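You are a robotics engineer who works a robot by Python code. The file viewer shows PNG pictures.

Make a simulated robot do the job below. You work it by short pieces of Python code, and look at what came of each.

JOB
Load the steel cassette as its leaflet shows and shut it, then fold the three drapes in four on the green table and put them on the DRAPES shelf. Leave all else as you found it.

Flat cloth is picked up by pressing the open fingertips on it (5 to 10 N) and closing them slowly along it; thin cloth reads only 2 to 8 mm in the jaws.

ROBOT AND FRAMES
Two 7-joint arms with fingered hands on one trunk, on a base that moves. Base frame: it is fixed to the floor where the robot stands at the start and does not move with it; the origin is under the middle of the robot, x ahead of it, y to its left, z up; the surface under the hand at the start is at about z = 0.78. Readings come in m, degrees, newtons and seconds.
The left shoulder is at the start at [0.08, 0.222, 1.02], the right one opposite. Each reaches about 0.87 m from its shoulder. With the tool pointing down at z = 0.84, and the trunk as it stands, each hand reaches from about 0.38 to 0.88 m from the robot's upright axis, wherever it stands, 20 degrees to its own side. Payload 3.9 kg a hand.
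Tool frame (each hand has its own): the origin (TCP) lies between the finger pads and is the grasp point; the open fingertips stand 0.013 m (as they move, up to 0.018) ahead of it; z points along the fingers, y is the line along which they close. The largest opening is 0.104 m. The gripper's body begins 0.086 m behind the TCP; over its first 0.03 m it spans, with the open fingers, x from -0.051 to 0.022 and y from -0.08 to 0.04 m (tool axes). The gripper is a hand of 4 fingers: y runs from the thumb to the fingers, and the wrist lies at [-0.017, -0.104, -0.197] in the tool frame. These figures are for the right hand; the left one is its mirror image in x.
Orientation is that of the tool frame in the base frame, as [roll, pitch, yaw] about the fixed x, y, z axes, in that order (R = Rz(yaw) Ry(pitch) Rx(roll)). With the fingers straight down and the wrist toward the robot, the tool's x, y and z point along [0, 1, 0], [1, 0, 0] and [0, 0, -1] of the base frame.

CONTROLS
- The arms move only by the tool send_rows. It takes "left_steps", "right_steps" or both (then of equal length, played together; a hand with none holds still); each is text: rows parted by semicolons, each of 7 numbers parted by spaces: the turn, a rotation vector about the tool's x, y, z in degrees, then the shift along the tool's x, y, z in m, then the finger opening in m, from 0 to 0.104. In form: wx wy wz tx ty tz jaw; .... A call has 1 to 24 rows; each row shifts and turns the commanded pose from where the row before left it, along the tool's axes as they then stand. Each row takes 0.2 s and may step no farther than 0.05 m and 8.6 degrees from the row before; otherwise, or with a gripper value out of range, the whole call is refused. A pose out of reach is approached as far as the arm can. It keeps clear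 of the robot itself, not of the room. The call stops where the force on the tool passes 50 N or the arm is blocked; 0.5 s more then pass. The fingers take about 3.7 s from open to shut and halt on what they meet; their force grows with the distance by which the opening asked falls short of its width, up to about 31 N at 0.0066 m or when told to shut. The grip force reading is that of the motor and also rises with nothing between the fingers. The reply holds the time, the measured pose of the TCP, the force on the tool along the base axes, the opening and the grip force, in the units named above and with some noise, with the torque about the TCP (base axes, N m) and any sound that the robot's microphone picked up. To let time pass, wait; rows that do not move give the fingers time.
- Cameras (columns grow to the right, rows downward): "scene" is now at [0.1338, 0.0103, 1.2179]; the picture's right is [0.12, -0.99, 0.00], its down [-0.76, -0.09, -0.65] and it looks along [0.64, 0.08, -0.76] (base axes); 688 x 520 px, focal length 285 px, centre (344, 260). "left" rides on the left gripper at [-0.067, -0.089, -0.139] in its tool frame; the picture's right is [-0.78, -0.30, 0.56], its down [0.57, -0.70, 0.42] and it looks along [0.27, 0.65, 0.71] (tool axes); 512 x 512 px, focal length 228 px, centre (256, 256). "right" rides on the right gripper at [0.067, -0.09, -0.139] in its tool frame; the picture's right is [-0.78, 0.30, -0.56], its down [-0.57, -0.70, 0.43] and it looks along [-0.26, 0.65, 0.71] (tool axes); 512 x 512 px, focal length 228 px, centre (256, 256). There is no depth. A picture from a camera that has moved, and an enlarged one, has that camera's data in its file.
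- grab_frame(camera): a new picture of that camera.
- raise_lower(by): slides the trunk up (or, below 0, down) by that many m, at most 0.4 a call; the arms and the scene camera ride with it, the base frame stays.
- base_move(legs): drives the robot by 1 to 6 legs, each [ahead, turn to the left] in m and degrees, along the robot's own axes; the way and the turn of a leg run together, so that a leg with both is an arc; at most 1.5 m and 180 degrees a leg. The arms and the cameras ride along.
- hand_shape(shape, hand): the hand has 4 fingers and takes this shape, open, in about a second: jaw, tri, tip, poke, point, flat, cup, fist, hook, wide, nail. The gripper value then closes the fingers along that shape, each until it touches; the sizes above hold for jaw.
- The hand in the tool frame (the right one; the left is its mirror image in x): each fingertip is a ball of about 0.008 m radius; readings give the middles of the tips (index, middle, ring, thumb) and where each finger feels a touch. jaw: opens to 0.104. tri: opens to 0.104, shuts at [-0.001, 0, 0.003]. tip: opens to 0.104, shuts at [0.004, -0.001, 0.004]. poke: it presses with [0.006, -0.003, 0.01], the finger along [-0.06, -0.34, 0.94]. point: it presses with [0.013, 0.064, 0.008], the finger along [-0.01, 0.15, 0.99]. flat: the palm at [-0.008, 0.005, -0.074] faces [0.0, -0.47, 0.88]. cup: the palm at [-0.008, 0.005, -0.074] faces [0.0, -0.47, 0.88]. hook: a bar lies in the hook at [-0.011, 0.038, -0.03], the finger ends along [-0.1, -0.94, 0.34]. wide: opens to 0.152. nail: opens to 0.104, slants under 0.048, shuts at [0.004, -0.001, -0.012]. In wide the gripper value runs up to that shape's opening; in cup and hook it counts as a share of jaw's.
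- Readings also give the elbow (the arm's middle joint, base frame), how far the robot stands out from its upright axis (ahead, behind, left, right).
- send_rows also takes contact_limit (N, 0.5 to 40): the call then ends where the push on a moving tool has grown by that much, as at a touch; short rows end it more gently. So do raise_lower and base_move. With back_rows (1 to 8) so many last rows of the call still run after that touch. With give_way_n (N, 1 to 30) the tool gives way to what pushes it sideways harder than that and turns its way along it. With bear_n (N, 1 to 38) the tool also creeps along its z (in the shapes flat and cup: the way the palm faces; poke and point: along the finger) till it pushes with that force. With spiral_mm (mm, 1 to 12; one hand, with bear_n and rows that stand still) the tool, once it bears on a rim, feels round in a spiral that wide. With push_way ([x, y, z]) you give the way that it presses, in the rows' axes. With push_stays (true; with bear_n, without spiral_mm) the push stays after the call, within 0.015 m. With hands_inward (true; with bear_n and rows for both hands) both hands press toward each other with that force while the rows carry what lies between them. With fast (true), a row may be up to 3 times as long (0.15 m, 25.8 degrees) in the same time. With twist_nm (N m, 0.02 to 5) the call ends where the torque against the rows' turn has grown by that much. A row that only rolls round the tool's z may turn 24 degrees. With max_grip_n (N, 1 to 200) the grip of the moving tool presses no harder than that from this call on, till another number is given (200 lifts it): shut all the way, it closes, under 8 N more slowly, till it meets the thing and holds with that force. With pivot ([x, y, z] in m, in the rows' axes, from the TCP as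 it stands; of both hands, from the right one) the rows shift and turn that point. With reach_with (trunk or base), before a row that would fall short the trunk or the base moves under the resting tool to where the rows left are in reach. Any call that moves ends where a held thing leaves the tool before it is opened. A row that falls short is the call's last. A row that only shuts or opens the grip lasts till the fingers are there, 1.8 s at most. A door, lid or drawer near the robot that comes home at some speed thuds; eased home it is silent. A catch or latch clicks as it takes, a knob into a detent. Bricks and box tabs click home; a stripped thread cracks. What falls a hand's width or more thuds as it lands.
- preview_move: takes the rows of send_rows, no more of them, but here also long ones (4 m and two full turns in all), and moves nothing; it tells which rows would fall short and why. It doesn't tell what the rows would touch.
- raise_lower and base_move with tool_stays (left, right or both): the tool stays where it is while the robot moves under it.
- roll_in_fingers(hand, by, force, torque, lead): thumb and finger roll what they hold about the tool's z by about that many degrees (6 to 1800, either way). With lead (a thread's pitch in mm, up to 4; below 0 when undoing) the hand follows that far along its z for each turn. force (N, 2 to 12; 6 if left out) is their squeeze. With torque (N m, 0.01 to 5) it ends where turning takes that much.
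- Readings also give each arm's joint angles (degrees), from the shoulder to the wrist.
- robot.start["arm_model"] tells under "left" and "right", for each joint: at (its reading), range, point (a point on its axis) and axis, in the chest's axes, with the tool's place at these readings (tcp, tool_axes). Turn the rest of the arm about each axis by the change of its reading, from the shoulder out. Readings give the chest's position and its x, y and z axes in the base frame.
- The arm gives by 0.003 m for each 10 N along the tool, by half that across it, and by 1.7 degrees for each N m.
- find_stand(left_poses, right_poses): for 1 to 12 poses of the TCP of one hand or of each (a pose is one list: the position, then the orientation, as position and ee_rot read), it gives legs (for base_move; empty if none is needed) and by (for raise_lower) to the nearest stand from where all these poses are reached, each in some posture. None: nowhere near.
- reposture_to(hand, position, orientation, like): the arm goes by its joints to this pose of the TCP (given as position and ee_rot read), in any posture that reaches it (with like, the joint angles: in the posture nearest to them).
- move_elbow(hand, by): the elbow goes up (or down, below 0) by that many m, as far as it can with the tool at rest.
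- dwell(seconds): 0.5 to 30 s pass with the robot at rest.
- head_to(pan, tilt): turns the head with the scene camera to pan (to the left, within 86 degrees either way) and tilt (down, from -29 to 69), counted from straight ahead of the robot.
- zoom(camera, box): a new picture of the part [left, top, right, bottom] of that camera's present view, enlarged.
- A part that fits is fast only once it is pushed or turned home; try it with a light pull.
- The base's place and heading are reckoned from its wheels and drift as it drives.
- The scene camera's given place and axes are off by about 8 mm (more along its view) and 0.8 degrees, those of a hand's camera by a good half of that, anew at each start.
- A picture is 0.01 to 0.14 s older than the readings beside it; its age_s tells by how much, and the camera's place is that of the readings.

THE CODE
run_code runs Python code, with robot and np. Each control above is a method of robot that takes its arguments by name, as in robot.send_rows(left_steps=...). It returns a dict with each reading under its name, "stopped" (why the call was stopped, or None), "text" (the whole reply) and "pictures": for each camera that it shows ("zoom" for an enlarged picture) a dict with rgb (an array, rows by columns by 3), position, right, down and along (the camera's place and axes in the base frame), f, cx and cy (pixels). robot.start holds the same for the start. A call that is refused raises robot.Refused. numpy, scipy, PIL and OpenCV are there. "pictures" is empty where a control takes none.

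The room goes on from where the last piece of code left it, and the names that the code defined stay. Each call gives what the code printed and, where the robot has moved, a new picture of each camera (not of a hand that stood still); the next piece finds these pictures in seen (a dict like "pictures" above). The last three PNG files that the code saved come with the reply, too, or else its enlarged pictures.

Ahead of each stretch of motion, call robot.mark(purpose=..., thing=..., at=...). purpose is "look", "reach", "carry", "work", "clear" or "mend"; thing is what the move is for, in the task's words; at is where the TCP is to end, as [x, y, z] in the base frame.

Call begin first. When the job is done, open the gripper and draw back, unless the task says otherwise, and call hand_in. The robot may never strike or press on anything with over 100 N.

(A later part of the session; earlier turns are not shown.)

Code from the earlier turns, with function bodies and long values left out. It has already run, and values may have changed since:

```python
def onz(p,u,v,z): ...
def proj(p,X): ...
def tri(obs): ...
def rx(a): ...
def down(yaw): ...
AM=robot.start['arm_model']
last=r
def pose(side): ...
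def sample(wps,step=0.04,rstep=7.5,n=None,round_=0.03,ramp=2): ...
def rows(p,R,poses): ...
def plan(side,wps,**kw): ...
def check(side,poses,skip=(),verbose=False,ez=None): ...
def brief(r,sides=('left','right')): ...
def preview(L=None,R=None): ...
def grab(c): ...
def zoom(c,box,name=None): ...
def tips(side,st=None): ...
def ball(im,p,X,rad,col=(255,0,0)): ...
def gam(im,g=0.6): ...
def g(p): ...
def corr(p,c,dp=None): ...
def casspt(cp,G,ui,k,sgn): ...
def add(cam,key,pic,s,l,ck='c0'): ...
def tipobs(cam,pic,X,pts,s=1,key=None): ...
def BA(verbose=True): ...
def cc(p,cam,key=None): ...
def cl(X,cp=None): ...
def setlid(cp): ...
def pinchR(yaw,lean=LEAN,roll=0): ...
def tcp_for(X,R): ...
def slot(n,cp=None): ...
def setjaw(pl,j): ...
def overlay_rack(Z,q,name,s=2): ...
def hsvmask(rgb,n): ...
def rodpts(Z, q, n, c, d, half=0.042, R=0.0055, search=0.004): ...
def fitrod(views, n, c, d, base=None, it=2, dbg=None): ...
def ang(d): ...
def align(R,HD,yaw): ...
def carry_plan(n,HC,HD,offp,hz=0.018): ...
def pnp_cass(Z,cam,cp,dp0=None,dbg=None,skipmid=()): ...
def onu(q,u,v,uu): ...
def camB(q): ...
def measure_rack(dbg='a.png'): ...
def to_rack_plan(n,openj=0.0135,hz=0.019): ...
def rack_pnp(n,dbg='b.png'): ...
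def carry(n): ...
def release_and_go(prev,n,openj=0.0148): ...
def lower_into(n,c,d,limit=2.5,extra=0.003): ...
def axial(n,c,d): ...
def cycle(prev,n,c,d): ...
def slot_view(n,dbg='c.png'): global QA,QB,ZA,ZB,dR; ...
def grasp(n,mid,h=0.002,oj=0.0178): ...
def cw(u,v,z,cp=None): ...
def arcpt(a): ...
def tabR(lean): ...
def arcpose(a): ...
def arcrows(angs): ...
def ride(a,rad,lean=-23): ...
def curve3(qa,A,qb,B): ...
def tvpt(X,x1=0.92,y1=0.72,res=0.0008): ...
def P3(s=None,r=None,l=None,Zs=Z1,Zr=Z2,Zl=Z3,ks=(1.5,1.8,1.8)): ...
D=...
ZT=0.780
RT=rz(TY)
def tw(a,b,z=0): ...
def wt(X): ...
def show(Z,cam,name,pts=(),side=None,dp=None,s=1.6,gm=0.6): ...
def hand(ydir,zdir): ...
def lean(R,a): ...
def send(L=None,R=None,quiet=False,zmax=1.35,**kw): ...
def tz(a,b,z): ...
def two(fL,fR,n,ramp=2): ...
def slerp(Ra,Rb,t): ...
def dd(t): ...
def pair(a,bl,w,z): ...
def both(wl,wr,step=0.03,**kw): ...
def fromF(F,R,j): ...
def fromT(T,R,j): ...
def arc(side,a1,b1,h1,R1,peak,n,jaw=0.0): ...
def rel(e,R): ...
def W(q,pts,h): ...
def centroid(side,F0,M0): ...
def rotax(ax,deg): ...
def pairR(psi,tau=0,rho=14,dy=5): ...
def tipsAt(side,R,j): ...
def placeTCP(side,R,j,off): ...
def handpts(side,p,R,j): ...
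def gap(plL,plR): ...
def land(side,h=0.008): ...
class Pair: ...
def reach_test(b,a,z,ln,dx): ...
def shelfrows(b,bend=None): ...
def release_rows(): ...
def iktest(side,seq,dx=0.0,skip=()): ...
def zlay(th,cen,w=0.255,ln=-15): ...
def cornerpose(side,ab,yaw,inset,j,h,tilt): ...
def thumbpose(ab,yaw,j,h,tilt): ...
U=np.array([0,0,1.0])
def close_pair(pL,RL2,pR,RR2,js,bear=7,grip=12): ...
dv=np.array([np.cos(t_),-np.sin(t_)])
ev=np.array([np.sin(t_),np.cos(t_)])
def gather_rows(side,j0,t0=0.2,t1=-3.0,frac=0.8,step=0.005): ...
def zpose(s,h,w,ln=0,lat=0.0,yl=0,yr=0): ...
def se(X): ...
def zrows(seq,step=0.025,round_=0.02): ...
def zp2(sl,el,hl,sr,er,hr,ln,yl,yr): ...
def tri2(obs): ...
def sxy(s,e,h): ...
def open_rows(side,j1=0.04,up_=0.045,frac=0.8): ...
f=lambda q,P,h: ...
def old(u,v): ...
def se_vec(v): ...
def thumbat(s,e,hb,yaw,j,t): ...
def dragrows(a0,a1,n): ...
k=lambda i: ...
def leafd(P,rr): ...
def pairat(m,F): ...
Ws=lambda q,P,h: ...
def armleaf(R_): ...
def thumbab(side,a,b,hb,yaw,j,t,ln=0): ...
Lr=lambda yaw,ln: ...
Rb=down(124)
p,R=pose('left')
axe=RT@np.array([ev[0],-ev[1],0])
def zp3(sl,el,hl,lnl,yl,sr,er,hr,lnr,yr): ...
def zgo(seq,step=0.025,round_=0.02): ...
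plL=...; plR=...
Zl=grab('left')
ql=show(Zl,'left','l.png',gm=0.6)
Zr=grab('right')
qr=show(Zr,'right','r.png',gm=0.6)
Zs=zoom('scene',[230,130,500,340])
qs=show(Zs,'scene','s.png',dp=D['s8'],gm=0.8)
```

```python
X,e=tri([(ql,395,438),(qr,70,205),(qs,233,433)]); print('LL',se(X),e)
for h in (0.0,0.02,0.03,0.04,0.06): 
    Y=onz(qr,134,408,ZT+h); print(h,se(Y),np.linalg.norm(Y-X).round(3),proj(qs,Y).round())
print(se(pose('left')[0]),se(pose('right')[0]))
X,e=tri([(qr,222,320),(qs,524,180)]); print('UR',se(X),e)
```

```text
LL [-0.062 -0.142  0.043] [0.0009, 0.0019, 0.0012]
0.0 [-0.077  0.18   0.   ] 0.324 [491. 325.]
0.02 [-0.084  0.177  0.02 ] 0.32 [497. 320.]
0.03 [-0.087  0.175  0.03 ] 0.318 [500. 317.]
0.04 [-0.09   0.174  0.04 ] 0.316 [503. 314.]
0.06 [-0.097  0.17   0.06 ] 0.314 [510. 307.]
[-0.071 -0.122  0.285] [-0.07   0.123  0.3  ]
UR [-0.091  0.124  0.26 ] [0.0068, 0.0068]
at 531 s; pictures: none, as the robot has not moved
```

```python
plL,plR=zgo([(-0.083,-0.122,0.243,-28,114,-0.083,0.123,0.258,-12,158),(0.018,-0.122,0.165,-18,119,0.018,0.123,0.182,-14,159),(0.112,-0.122,0.082,-10,123,0.112,0.123,0.102,-14,160)],step=0.022)
print(len(plL),gap(plL,plR).min()); a_=check('left',plL); b_=check('right',plR); preview(L=plL,R=plR)
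if b_['shelf'][0]>0.025:
    robot.mark(purpose='work',thing='beige drape',at=[float(x) for x in plR[-1][0]])
    r=send(L=plL,R=plR)
    Zl=grab('left'); ql=show(Zl,'left','l.png',gm=0.6)
    Zr=grab('right'); qr=show(Zr,'right','r.png',gm=0.6)
    Zs=zoom('scene',[250,170,470,340]); qs=show(Zs,'scene','s.png',dp=D['s8'],gm=0.8)
```

```text
16 0.148
end q [ 18.  11. -34.  95. -24. -85.  68.] {'table': (0.099, 'hand', 15), 'shelf': (0.184, 'hand', 15), 'shelf2': (0.21, 'hand', 15), 'wall': (0.353, 'hand', 15), 'cass': (0.323, 'cam', 11), 'model': (0.081, 'hand', 15), 'leaflet': (0.367, 'cam', 15), 'leaflet2': (0.282, 'hand', 15)}
end q [ 61.  34. -57.  60.  97. -43. -50.] {'table': (0.12, 'hand', 15), 'shelf': (0.046, 'wrist', 15), 'shelf2': (0.313, 'hand', 15), 'wall': (0.214, 'hand', 15), 'cass': (0.19, 'neck', 15), 'model': (0.296, 'hand', 15), 'leaflet': (0.096, 'wrist', 15), 'leaflet2': (0.389, 'hand', 15)}
every row is in reach
left fingertips at the last pose, as now bent (base frame): [[0.485, 0.533, 0.86], [0.474, 0.548, 0.861], [0.443, 0.55, 0.925], [0.468, 0.53, 0.861]]
right fingertips at the last pose, as now bent (base frame): [[0.611, 0.348, 0.88], [0.628, 0.339, 0.883], [0.629, 0.313, 0.947], [0.613, 0.332, 0.881]]
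t=534.3 stop=None
 left p=[0.4724, 0.5335, 0.8626] rot=[169.7, -0.7, 122.9] F=[-1.0, 0.2, -0.4] M=[0.0, -0.17, -0.06] open=0.0074 grip=14.0 q=[19.4, 12.7, -35.5, 94.8, -22.6, -85.6, 68.6] elbow=[0.057, 0.6371, 0.9529]
 right p=[0.6149, 0.3354, 0.8811] rot=[168.1, 7.5, 159.1] F=[0.3, -0.1, -0.4] M=[0.02, 0.04, 0.01] open=0.0065 grip=13.9 q=[59.9, 33.7, -54.9, 60.1, 96.0, -43.4, -49.9] elbow=[0.2381, 0.0698, 1.1199]
  | left joints allow a turn about the tool's z of: [260.0, -70.0]
  | right joints allow a turn about the tool's z of: [10.0, -20.0]
at 535 s; pictures: scene, right, left, l.png, r.png, s.png
```

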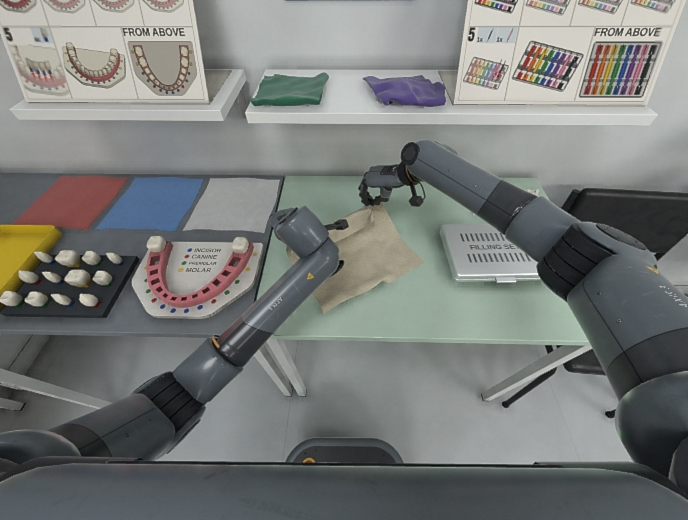

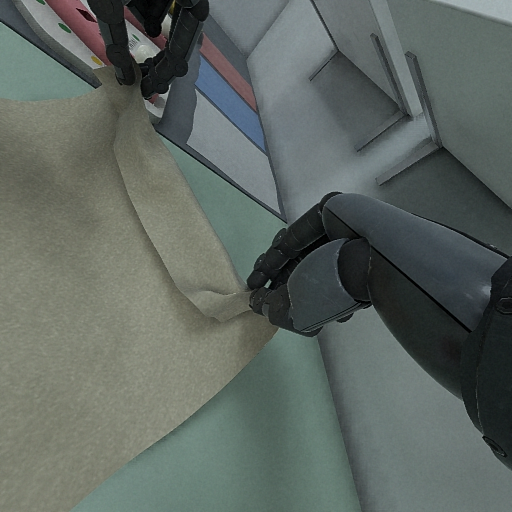

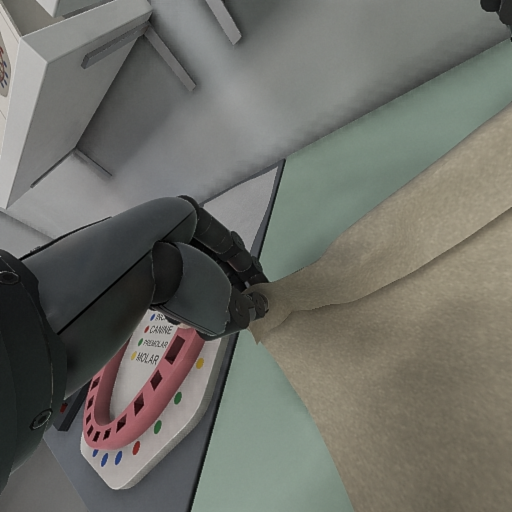

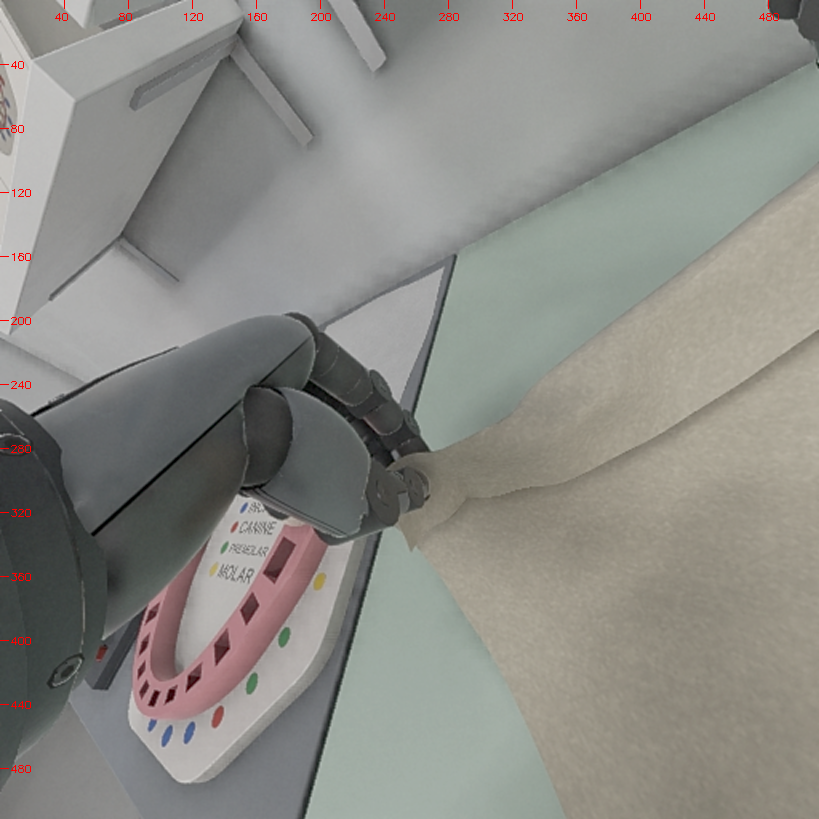

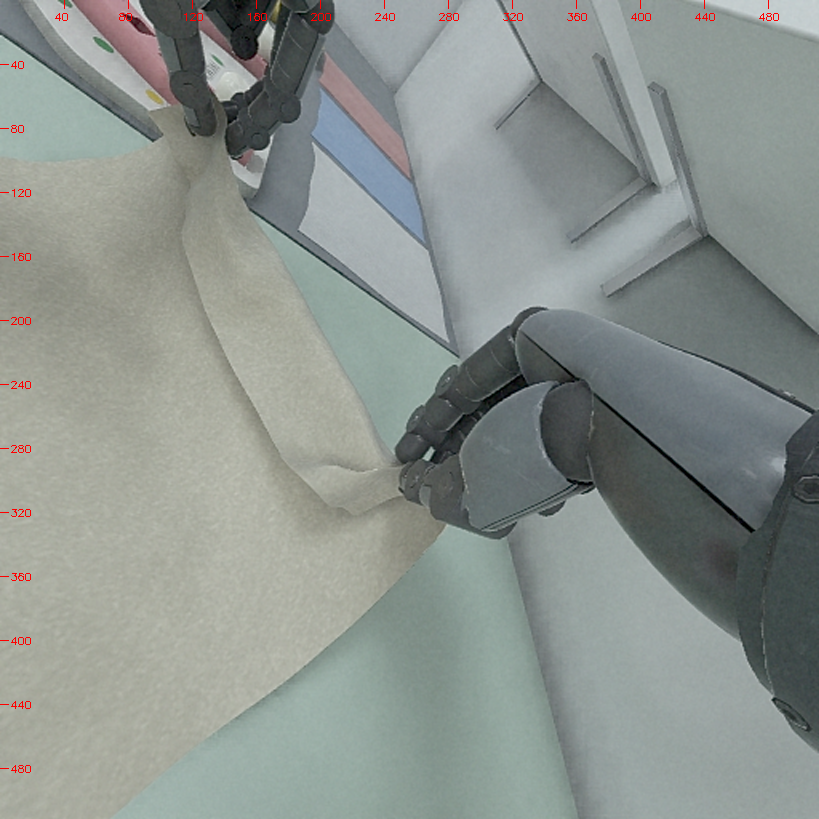

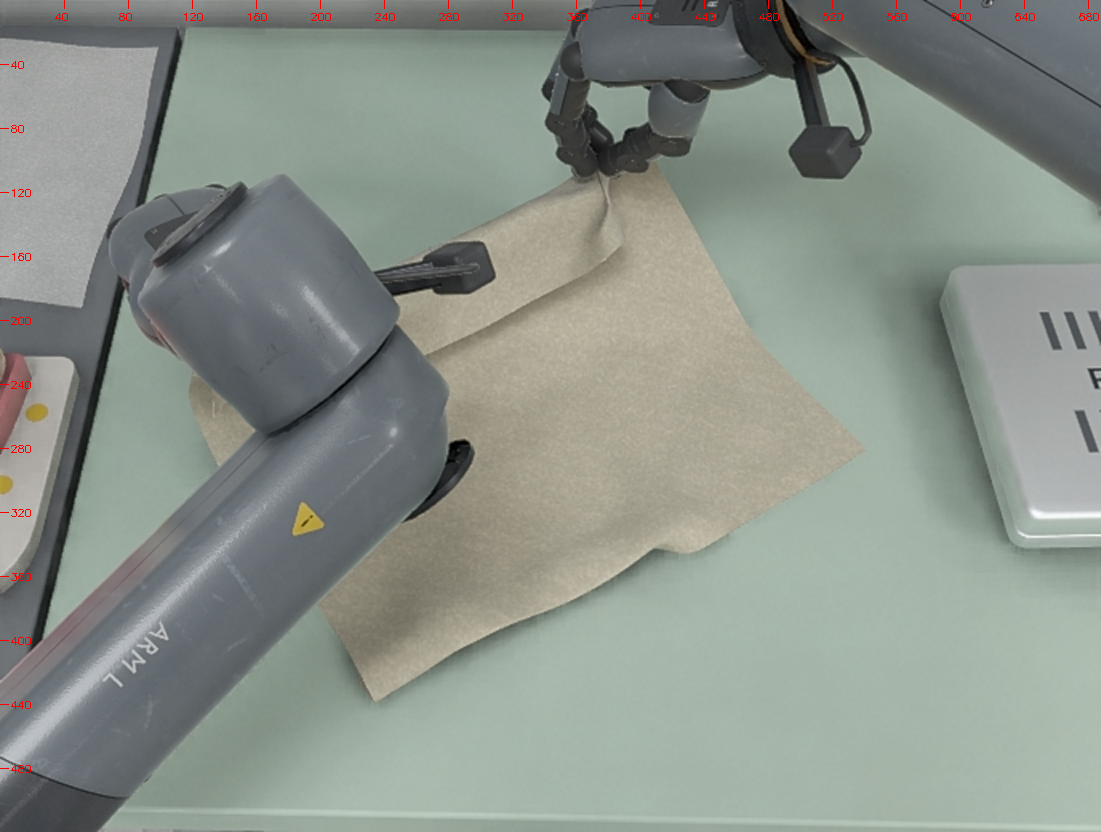

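```python
print('LL,edge,LR',f(qs,[(234,439),(290,406),(360,374),(432,346),(480,318),(540,282)],0.002))
print('sides',f(qs,[(199,380),(470,212)],0.002))
X,e=tri([(qr,220,320),(qs,389,152)]); print('UR',se(X),e)
X,e=tri([(qr,93,70),(ql,258,344)]); print('UL',se(X),e)
print(se(pose('left')[0]),se(pose('right')[0]))
Zr=zoom('right',[150,230,330,410]); qr2=show(Zr,'right','r.png',gm=0.6)
Zs=zoom('scene',[350,185,410,240]); qs2=show(Zs,'scene','s.png',dp=D['s8'],gm=0.8)
```

```text
LL,edge,LR [[-0.068, -0.137], [-0.067, -0.083], [-0.073, -0.017], [-0.083, 0.051], [-0.082, 0.104], [-0.08, 0.175]]
sides [[-0.006, -0.135], [0.02, 0.175]]
UR [0.092 0.123 0.059] [0.0067, 0.0067]
UL [ 0.09  -0.139  0.065] [0.0001, 0.0001]
[ 0.113 -0.121  0.083] [0.112 0.123 0.101]
at 535 s; pictures: r.png, s.png
```

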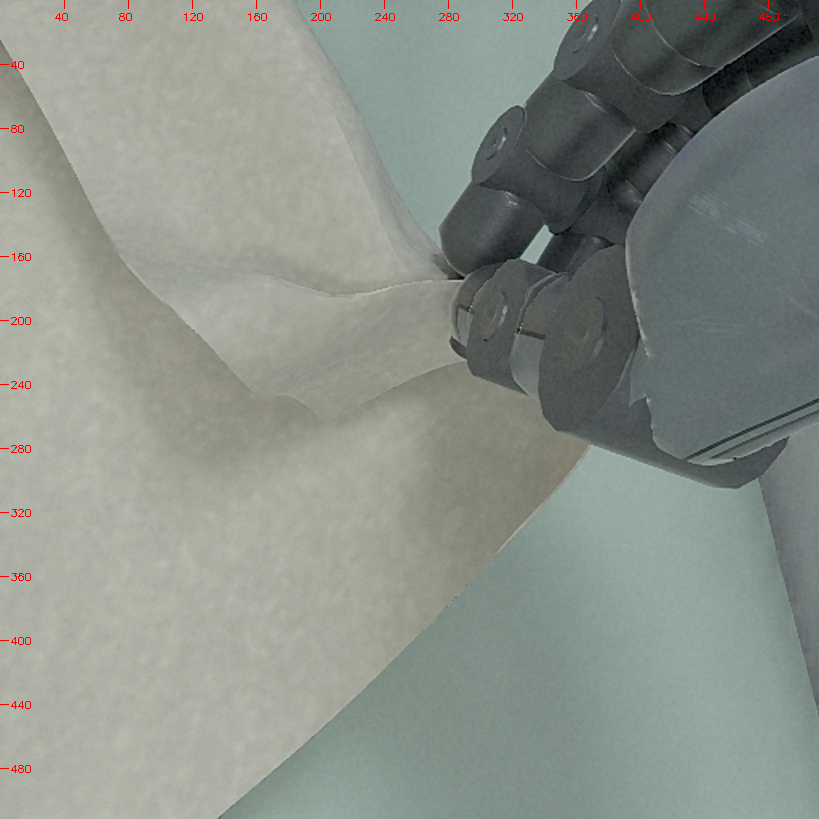

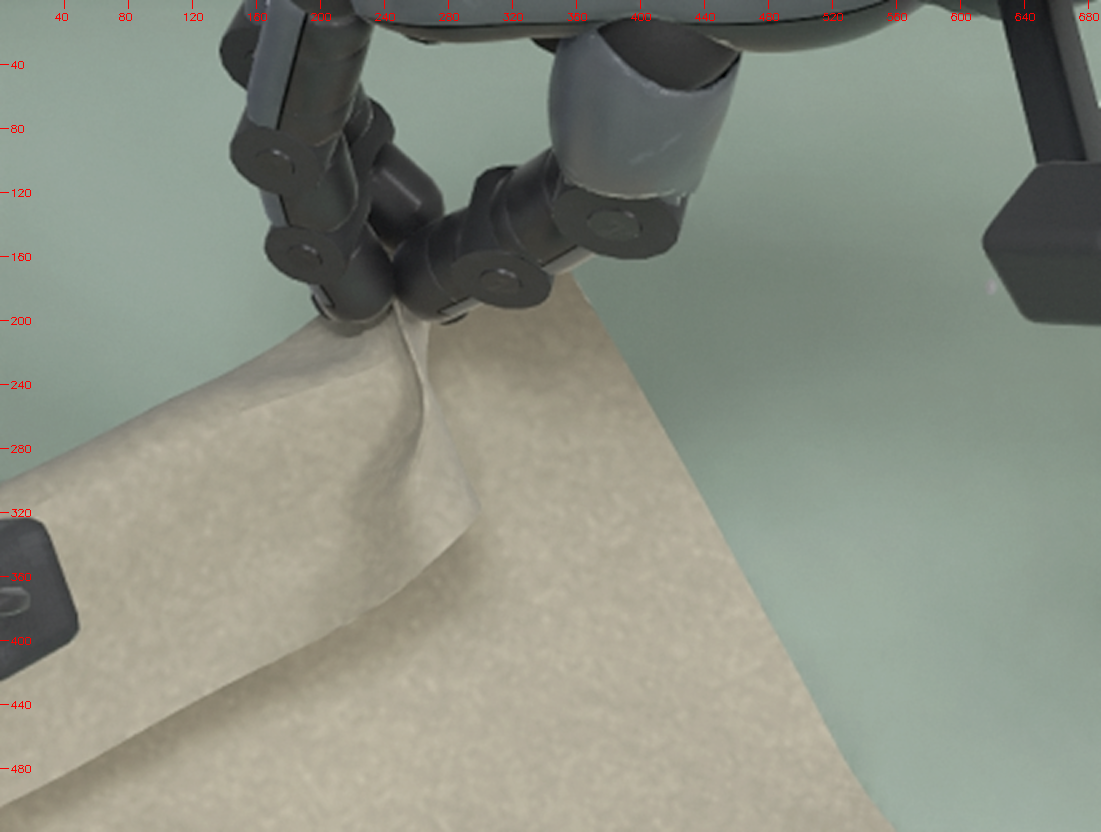

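```python
hr_=[(93,70),(105,95),(116,120),(114,150),(122,185),(138,220),(158,255),(178,286),(206,315),(222,322)]
hl_=[(258,344),(275,325),(292,311),(320,308),(350,301),(400,275),(450,245),(512,206)]
hs_=[(268,221),(300,206),(335,187),(360,173),(375,165),(389,152)]
C1=curve3(ql,hl_,qr,hr_); print([se(x).tolist() for x in C1])
C2=curve3(qs,hs_,qr,hr_); print([se(x).tolist() for x in C2])
X,e=tri([(qr2,205,263),(qs2,300,322)]); print('pt',se(X),e)
X,e=tri([(qr2,160,245),(qs2,300,322)]); print('pt',se(X),e)
X,e=tri([(qr2,80,160),(qs2,240,378)]); print('pt',se(X),e)
Zl=zoom('left',[440,0,512,140]); ql2=show(Zl,'left','l.png',gm=0.6)
```

```text
[[0.09, -0.139, 0.065], [0.127, -0.139, 0.021], [0.11, -0.109, 0.043], [0.073, -0.08, 0.084], [0.145, -0.067, -0.046], [0.067, -0.033, 0.076], [0.041, -0.024, 0.121], [0.041, -0.002, 0.119]]
[[0.135, 0.016, -0.027], [0.059, 0.006, 0.075], [0.08, 0.057, 0.05], [0.024, 0.041, 0.127], [0.016, 0.049, 0.138], [0.002, 0.05, 0.164]]
pt [0.092 0.126 0.06 ] [0.0066, 0.0066]
pt [0.079 0.117 0.068] [0.0017, 0.0017]
pt [0.07  0.089 0.067] [0.001, 0.001]
at 535 s; pictures: l.png
```

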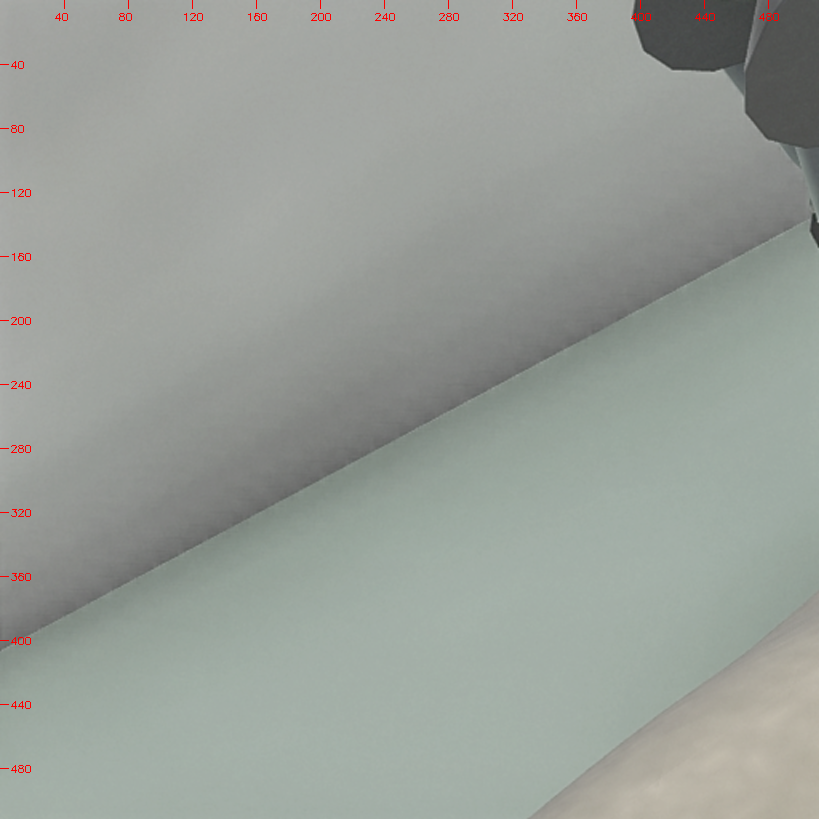

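```python
plL,plR=zgo([(0.088,-0.120,0.068,-8,124,0.083,0.125,0.088,-12,162),(0.042,-0.119,0.058,-5,124,0.028,0.126,0.076,-7,166),(-0.008,-0.118,0.042,-2,124,-0.036,0.127,0.056,-2,169)],step=0.016)
print(len(plL),gap(plL,plR).min(),np.round([np.linalg.norm(a[0]-b[0]) for a,b in zip(plL,plR)],3)); a_=check('left',plL); b_=check('right',plR)
r=send(L=plL,R=plR)
Zl=zoom('left',[180,130,480,430]); ql=show(Zl,'left','l.png',gm=0.6)
Zr=zoom('right',[80,40,400,400]); qr=show(Zr,'right','r.png',gm=0.6)
Zs=zoom('scene',[270,190,450,330]); qs=show(Zs,'scene','s.png',dp=D['s8'],gm=0.8)
```

```text
12 0.145 [0.245 0.245 0.246 0.246 0.246 0.246 0.246 0.246 0.247 0.247 0.247 0.247]
end q [  9.   7. -44. 102. -27. -93.  74.] {'table': (0.057, 'hand', 11), 'shelf': (0.186, 'hand', 0), 'shelf2': (0.212, 'hand', 0), 'wall': (0.355, 'hand', 0), 'cass': (0.274, 'cam', 11), 'model': (0.082, 'hand', 0), 'leaflet': (0.367, 'cam', 0), 'leaflet2': (0.285, 'hand', 0)}
end q [ 49.  52. -58.  85.  98. -52. -49.] {'table': (0.071, 'hand', 11), 'shelf': (0.049, 'wrist', 0), 'shelf2': (0.317, 'hand', 0), 'wall': (0.217, 'hand', 0), 'cass': (0.122, 'hand', 11), 'model': (0.297, 'hand', 0), 'leaflet': (0.098, 'wrist', 0), 'leaflet2': (0.394, 'hand', 0)}
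t=537.4 stop=None
 left p=[0.3758, 0.4604, 0.8223] rot=[177.9, 0.0, 123.9] F=[-0.8, 0.6, -0.5] M=[-0.06, -0.15, -0.08] open=0.0074 grip=14.6 q=[12.9, 13.1, -48.2, 103.2, -20.6, -95.3, 79.3] elbow=[0.0199, 0.6351, 0.94]
 right p=[0.4973, 0.2457, 0.837] rot=[178.7, 1.3, 169.0] F=[0.3, 0.1, 0.0] M=[-0.01, 0.05, 0.02] open=0.0065 grip=13.6 q=[49.6, 52.7, -58.3, 85.0, 98.1, -51.3, -48.5] elbow=[0.188, -0.0251, 1.122]
  | left joints allow a turn about the tool's z of: [280.0, -40.0]
  | right joints allow a turn about the tool's z of: [100.0, -70.0]
at 537 s; pictures: scene, right, left, l.png, r.png, s.png
```

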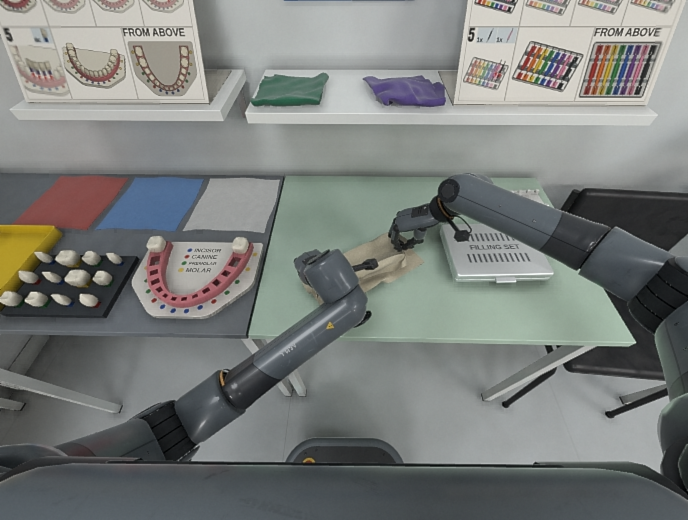

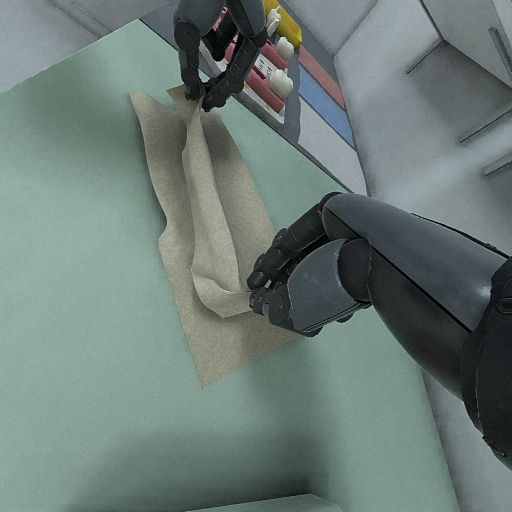

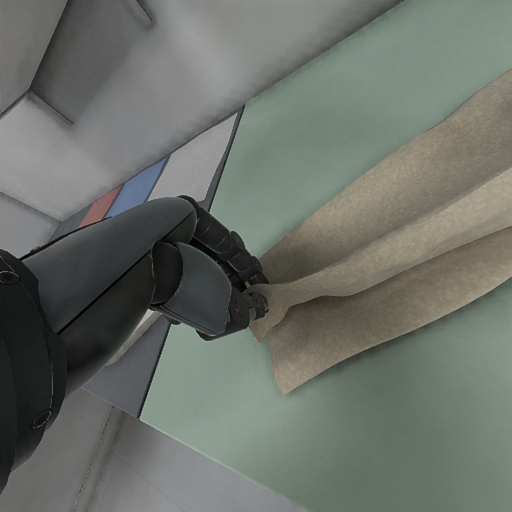

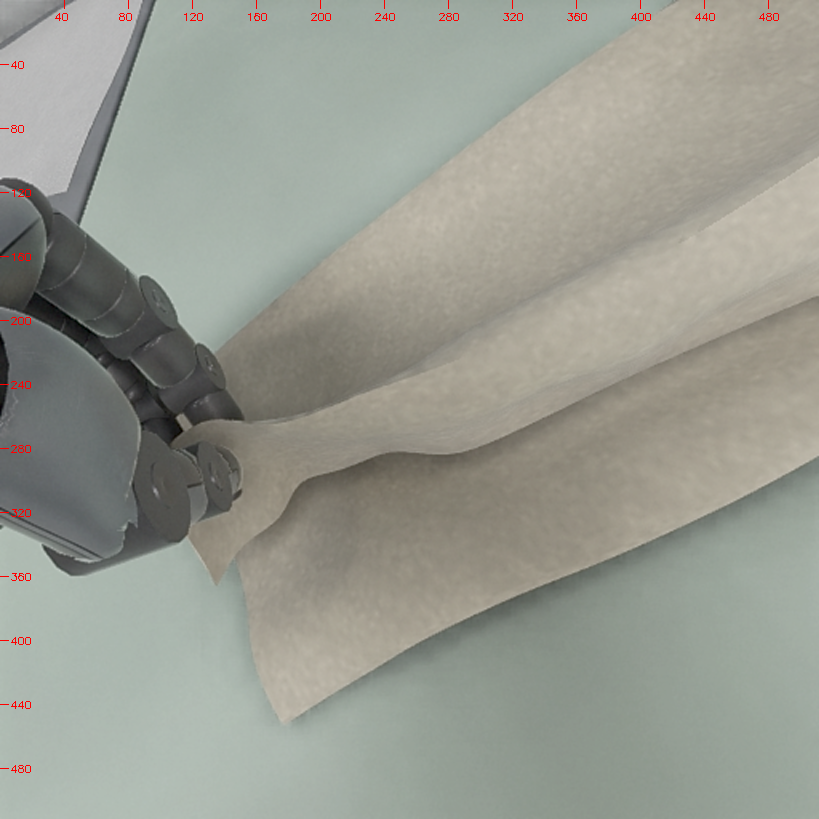

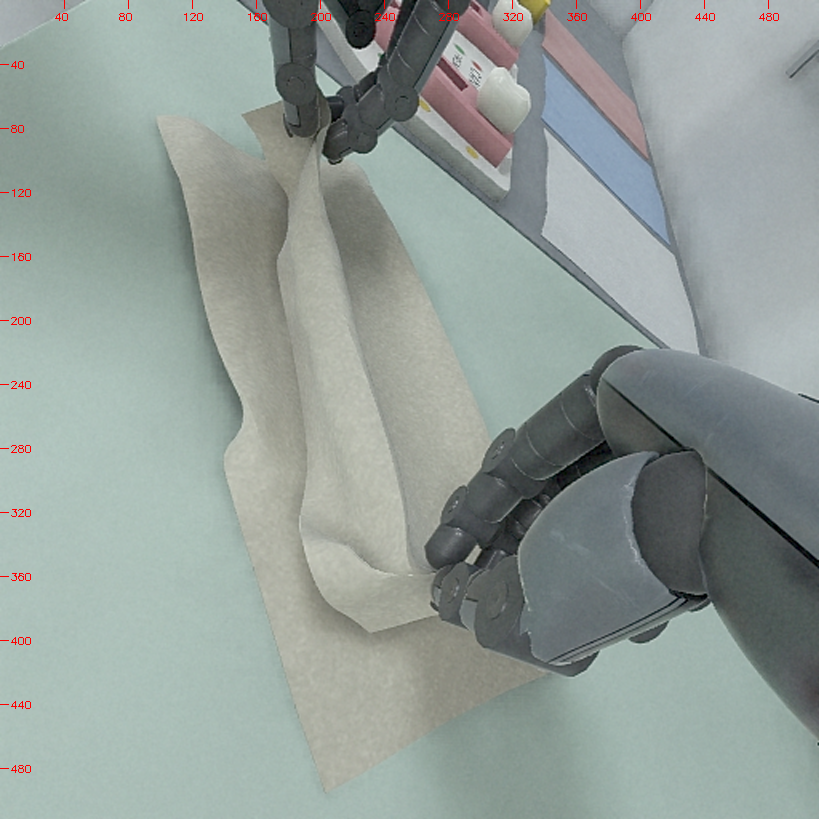

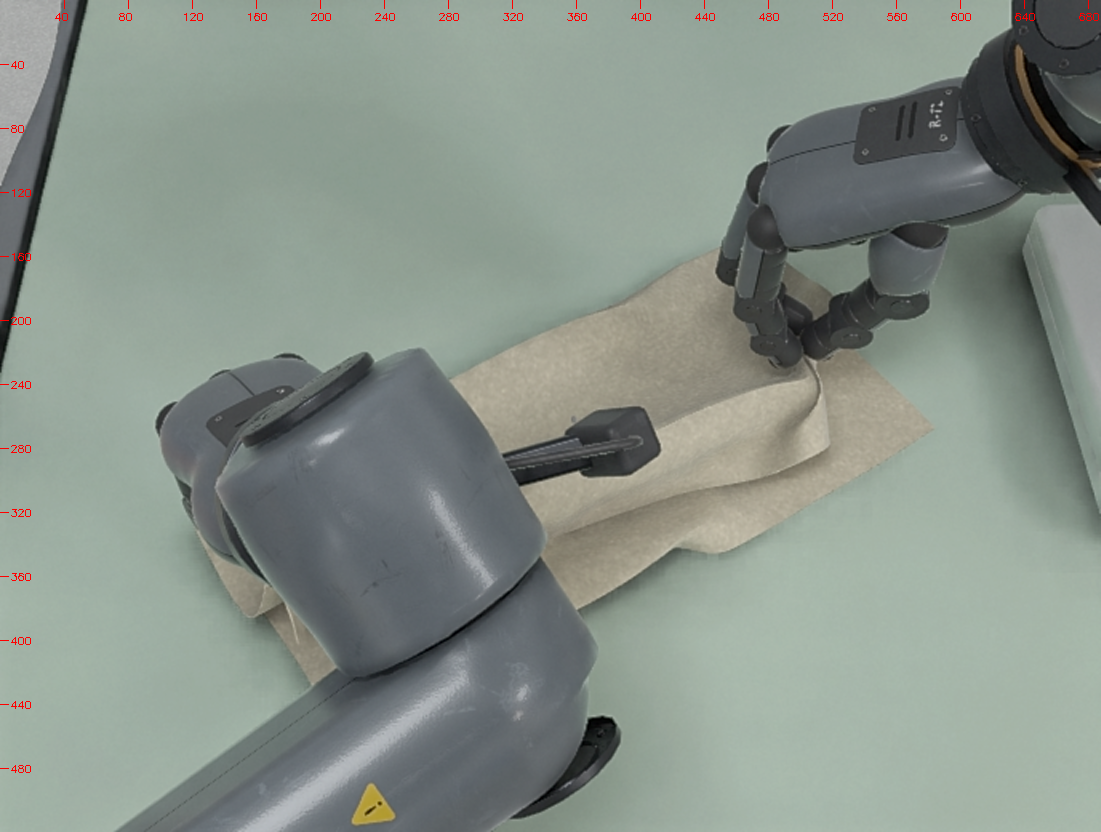

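```python
X,e=tri([(qr,231,395),(qs,518,278)]); print('UR tip',se(X),e)
X,e=tri([(qr,200,368),(qs,518,278)]); print('UR alt',se(X),e)
X,e=tri([(qr,188,325),(qs,480,298)]); print('hem',se(X),e)
X,e=tri([(qr,151,72),(ql,135,366),(qs,157,385)]); print('UL',se(X),e)
X,e=tri([(qr,98,73),(ql,177,454)]); print('LL',se(X),e)
print('LR',f(qr,[(204,497)],0.002),f(qs,[(584,267)],0.002))
print('crease',f(ql,[(137,220),(220,145),(320,68),(425,0)],0.006),f(qs,[(283,236),(340,205),(390,188),(447,156)],0.006))
Zr=zoom('right',[170,240,300,370]); qr2=show(Zr,'right','r.png',gm=0.6)
Zs=zoom('scene',[380,230,430,280]); qs2=show(Zs,'scene','s.png',dp=D['s8'],gm=0.8)
```

```text
UR tip [-0.056  0.13   0.008] [0.008, 0.008]
UR alt [-0.073  0.113  0.029] [0.001, 0.001]
hem [-0.068  0.085  0.019] [0.0012, 0.0012]
UL [-0.025 -0.143  0.021] [0.0062, 0.007, 0.0123]
LL [-0.069 -0.141  0.005] [0.0006, 0.0006]
LR [[-0.078, 0.176]] [[-0.08, 0.178]]
crease [[0.057, -0.112], [0.065, -0.044], [0.066, 0.025], [0.058, 0.082]] [[0.062, 0.001], [0.065, 0.055], [0.058, 0.098], [0.062, 0.157]]
at 537 s; pictures: r.png, s.png
```

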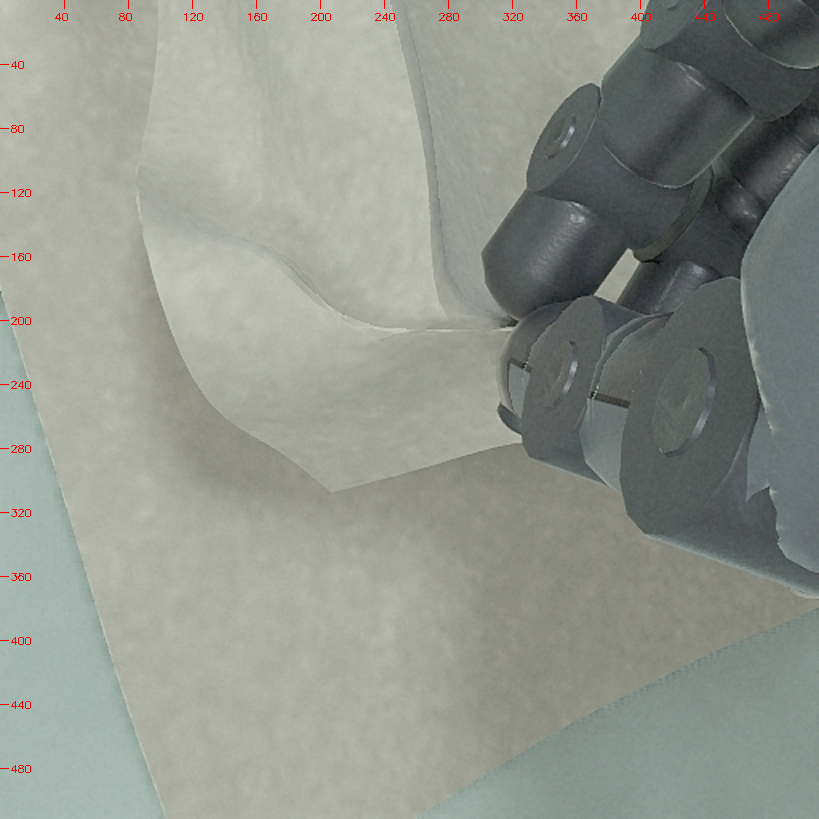

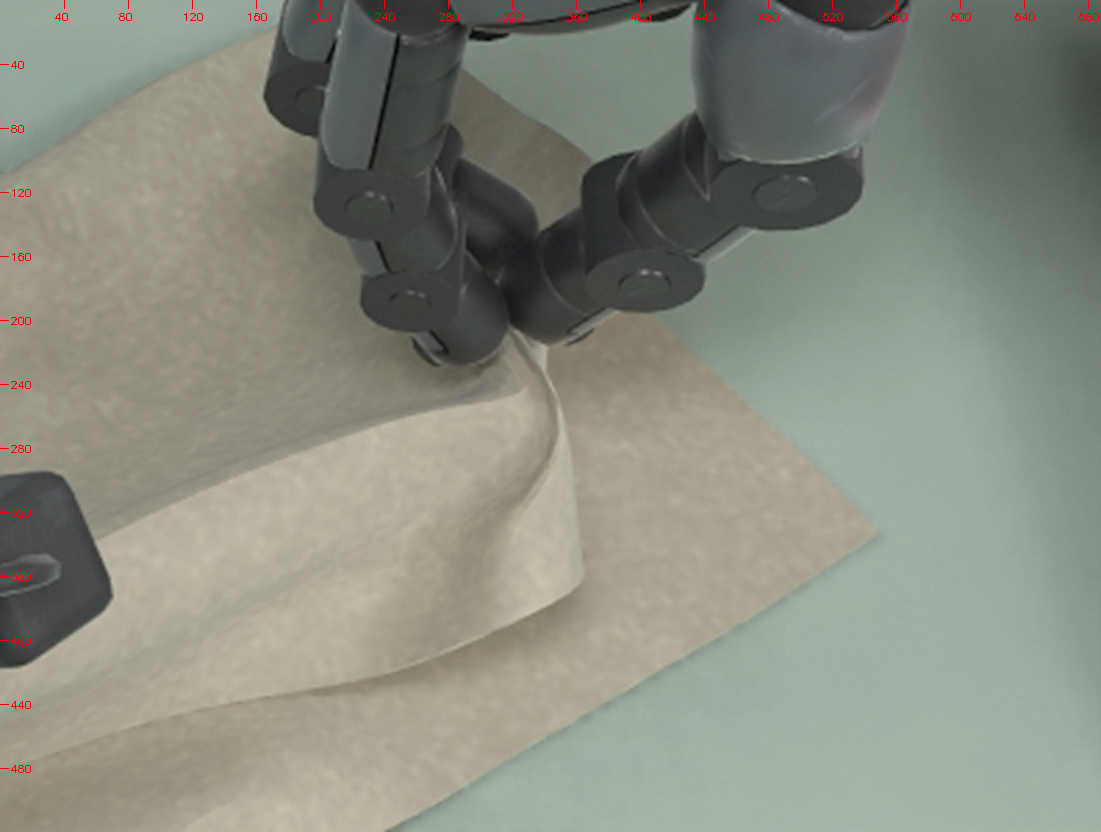

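```python
axs=RT@np.array([dv[0],-dv[1],0])
Rr=rotax(axs,-18)@down(180); print(se_vec(Rr[:,2]))
wl=[(sxy(-0.008,-0.094,0.044),down(124),0.0)]; wr=[(sxy(-0.036,0.150,0.058),Rr,0.0)]
plL,plR=both(wl,wr,step=0.01,rstep=5)
print(len(plL),gap(plL,plR).min()); b_=check('right',plR); preview(L=plL,R=plR)
```

```text
[-0.     0.309]
7 0.124
end q [ 56.  52. -66.  87.  84. -56. -48.] {'table': (0.067, 'hand', 5), 'shelf': (0.115, 'wrist', 3), 'shelf2': (0.413, 'hand', 5), 'wall': (0.327, 'hand', 3), 'cass': (0.12, 'hand', 6), 'model': (0.35, 'hand', 0), 'leaflet': (0.156, 'wrist', 4), 'leaflet2': (0.494, 'hand', 4)}
every row is in reach
left fingertips at the last pose, as now bent (base frame): [[0.402, 0.44, 0.821], [0.391, 0.455, 0.821], [0.37, 0.463, 0.888], [0.385, 0.436, 0.823]]
right fingertips at the last pose, as now bent (base frame): [[0.504, 0.235, 0.832], [0.522, 0.234, 0.837], [0.528, 0.24, 0.906], [0.511, 0.223, 0.839]]
at 537 s; pictures: scene
```

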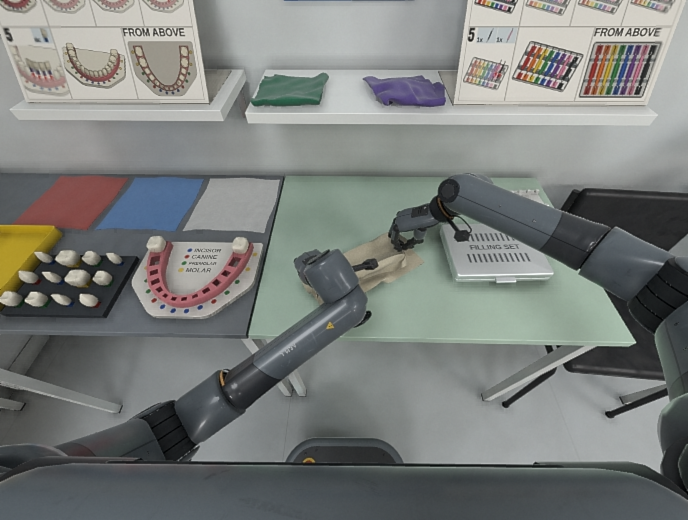

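```python
r=send(L=plL,R=plR)
Zr=zoom('right',[130,200,330,400]); qr2=show(Zr,'right','r.png',gm=0.6)
Zs=zoom('scene',[370,220,440,285]); qs2=show(Zs,'scene','s.png',dp=D['s8'],gm=0.8)
Zl=zoom('left',[180,130,480,430]); ql=show(Zl,'left','l.png',gm=0.6)
```

```text
t=539.1 stop=None
 left p=[0.39, 0.4411, 0.8236] rot=[-179.8, -0.2, 124.0] F=[-1.0, 0.4, -0.6] M=[-0.04, -0.19, -0.05] open=0.0074 grip=14.1 q=[18.6, 12.2, -49.5, 99.4, -14.9, -97.2, 81.6] elbow=[0.0489, 0.6289, 0.948]
 right p=[0.5103, 0.2273, 0.8384] rot=[-165.2, 10.4, -178.8] F=[-0.1, 0.4, 0.3] M=[-0.06, -0.02, -0.01] open=0.0065 grip=13.7 q=[56.7, 52.6, -67.7, 87.8, 84.3, -54.8, -47.8] elbow=[0.2048, -0.015, 1.1432]
  | left joints allow a turn about the tool's z of: [270.0, -40.0]
  | right joints allow a turn about the tool's z of: [90.0, -140.0]
at 539 s; pictures: scene, right, left, r.png, s.png, l.png
```

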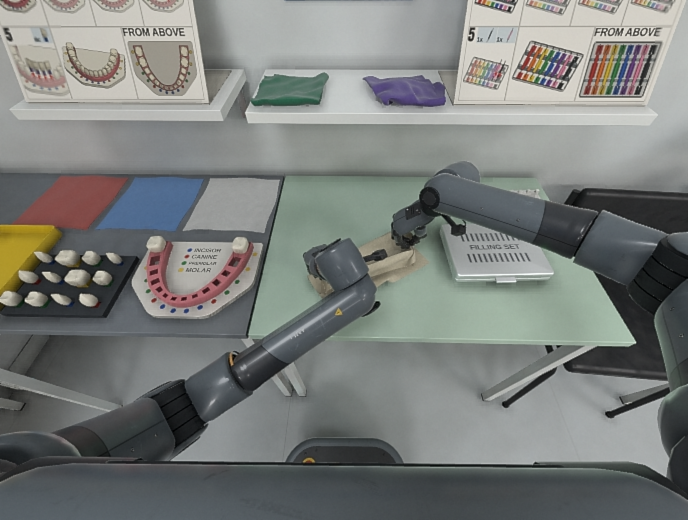

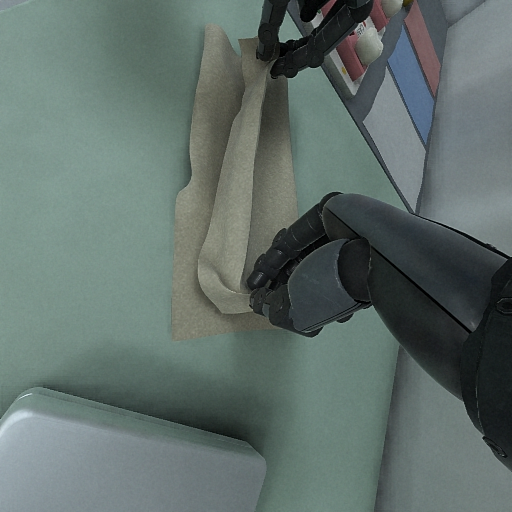

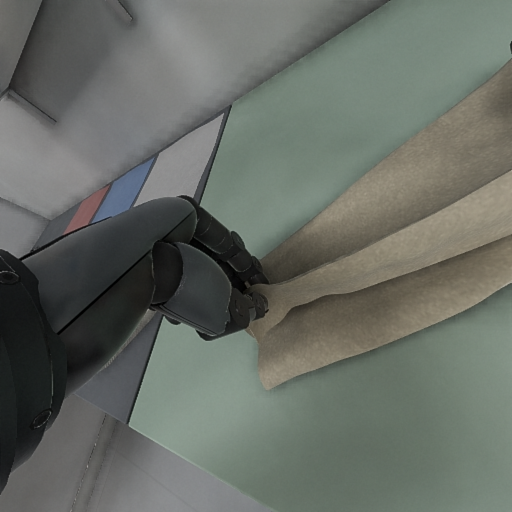

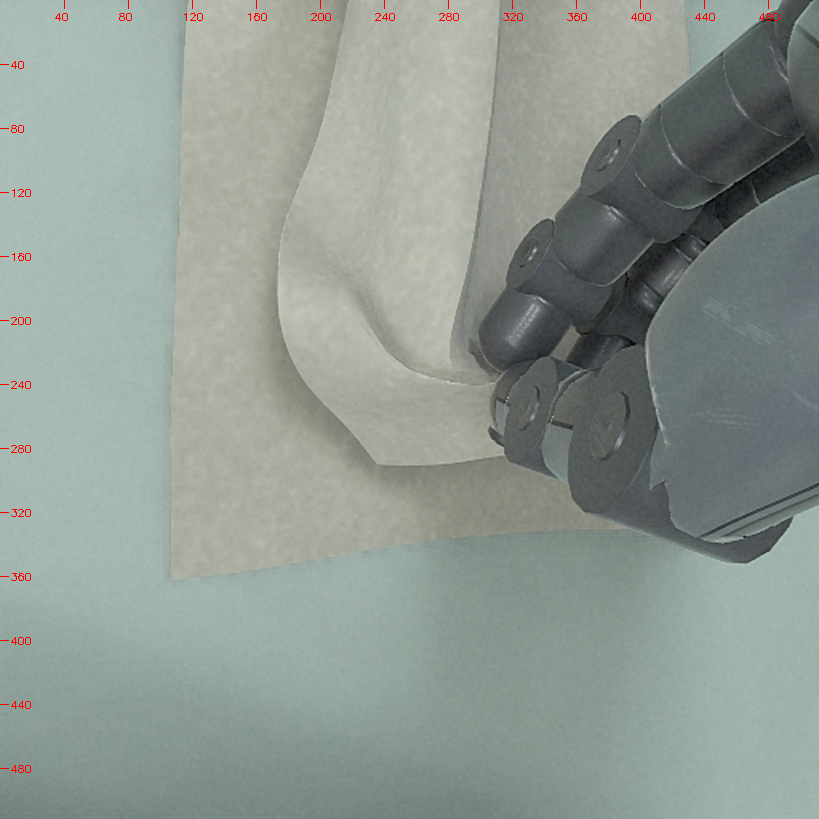

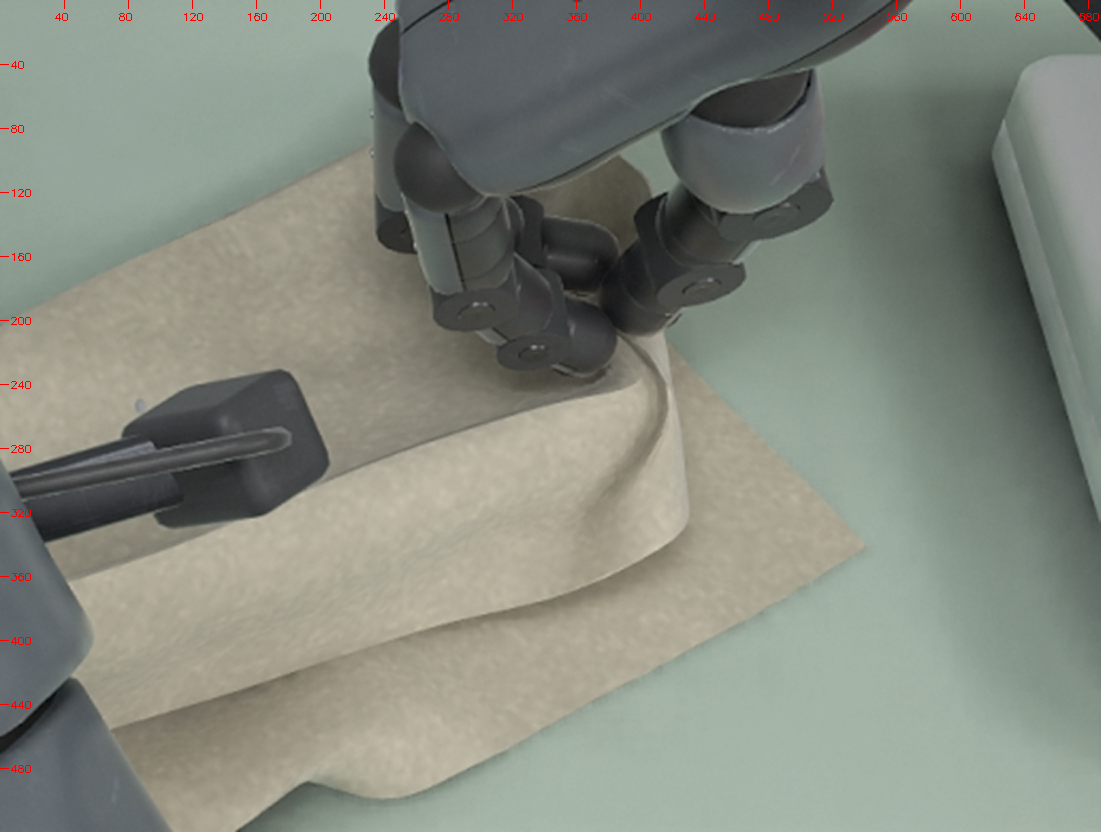

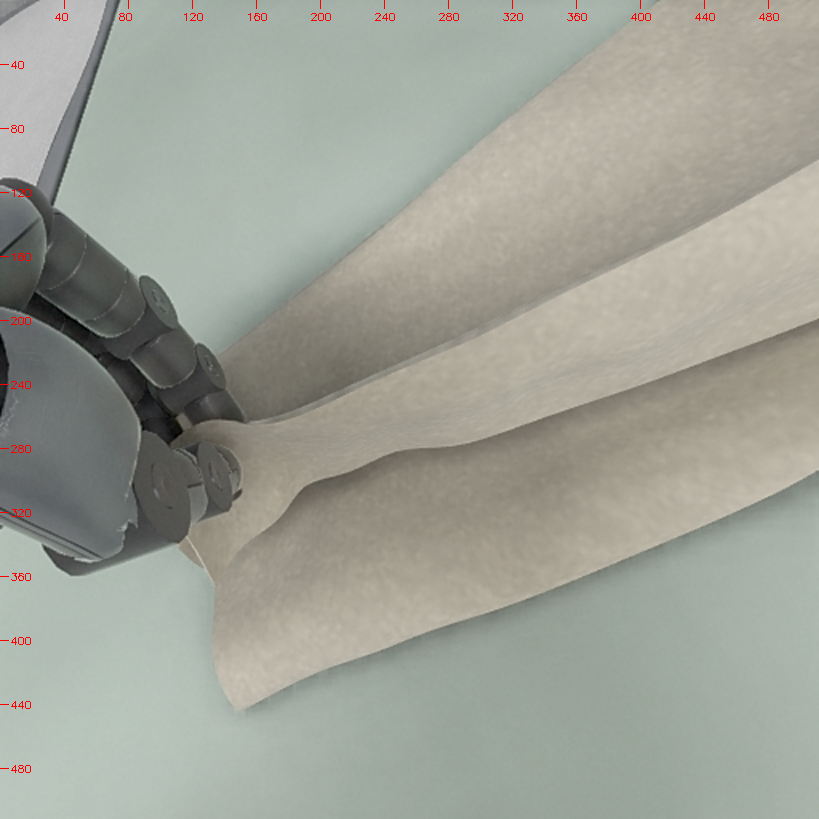

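```python
import inspect
Zs=zoom('scene',[230,170,520,400]); ZL=grab('left'); ZR=grab('right')
qs=show(Zs,'scene','s.png',dp=D['s8'],s=1.4)
qL=show(ZL,'left','l.png',side='left',s=1.8)
qR=show(ZR,'right','r.png',side='right',s=1.8)
print(se(pose('left')[0]),se(pose('right')[0]))
print(Zs['rgb'].shape)
```

```text
[-0.008 -0.094  0.044] [-0.036  0.149  0.058]
(520, 688, 3)
at 539 s; pictures: s.png, l.png, r.png
```

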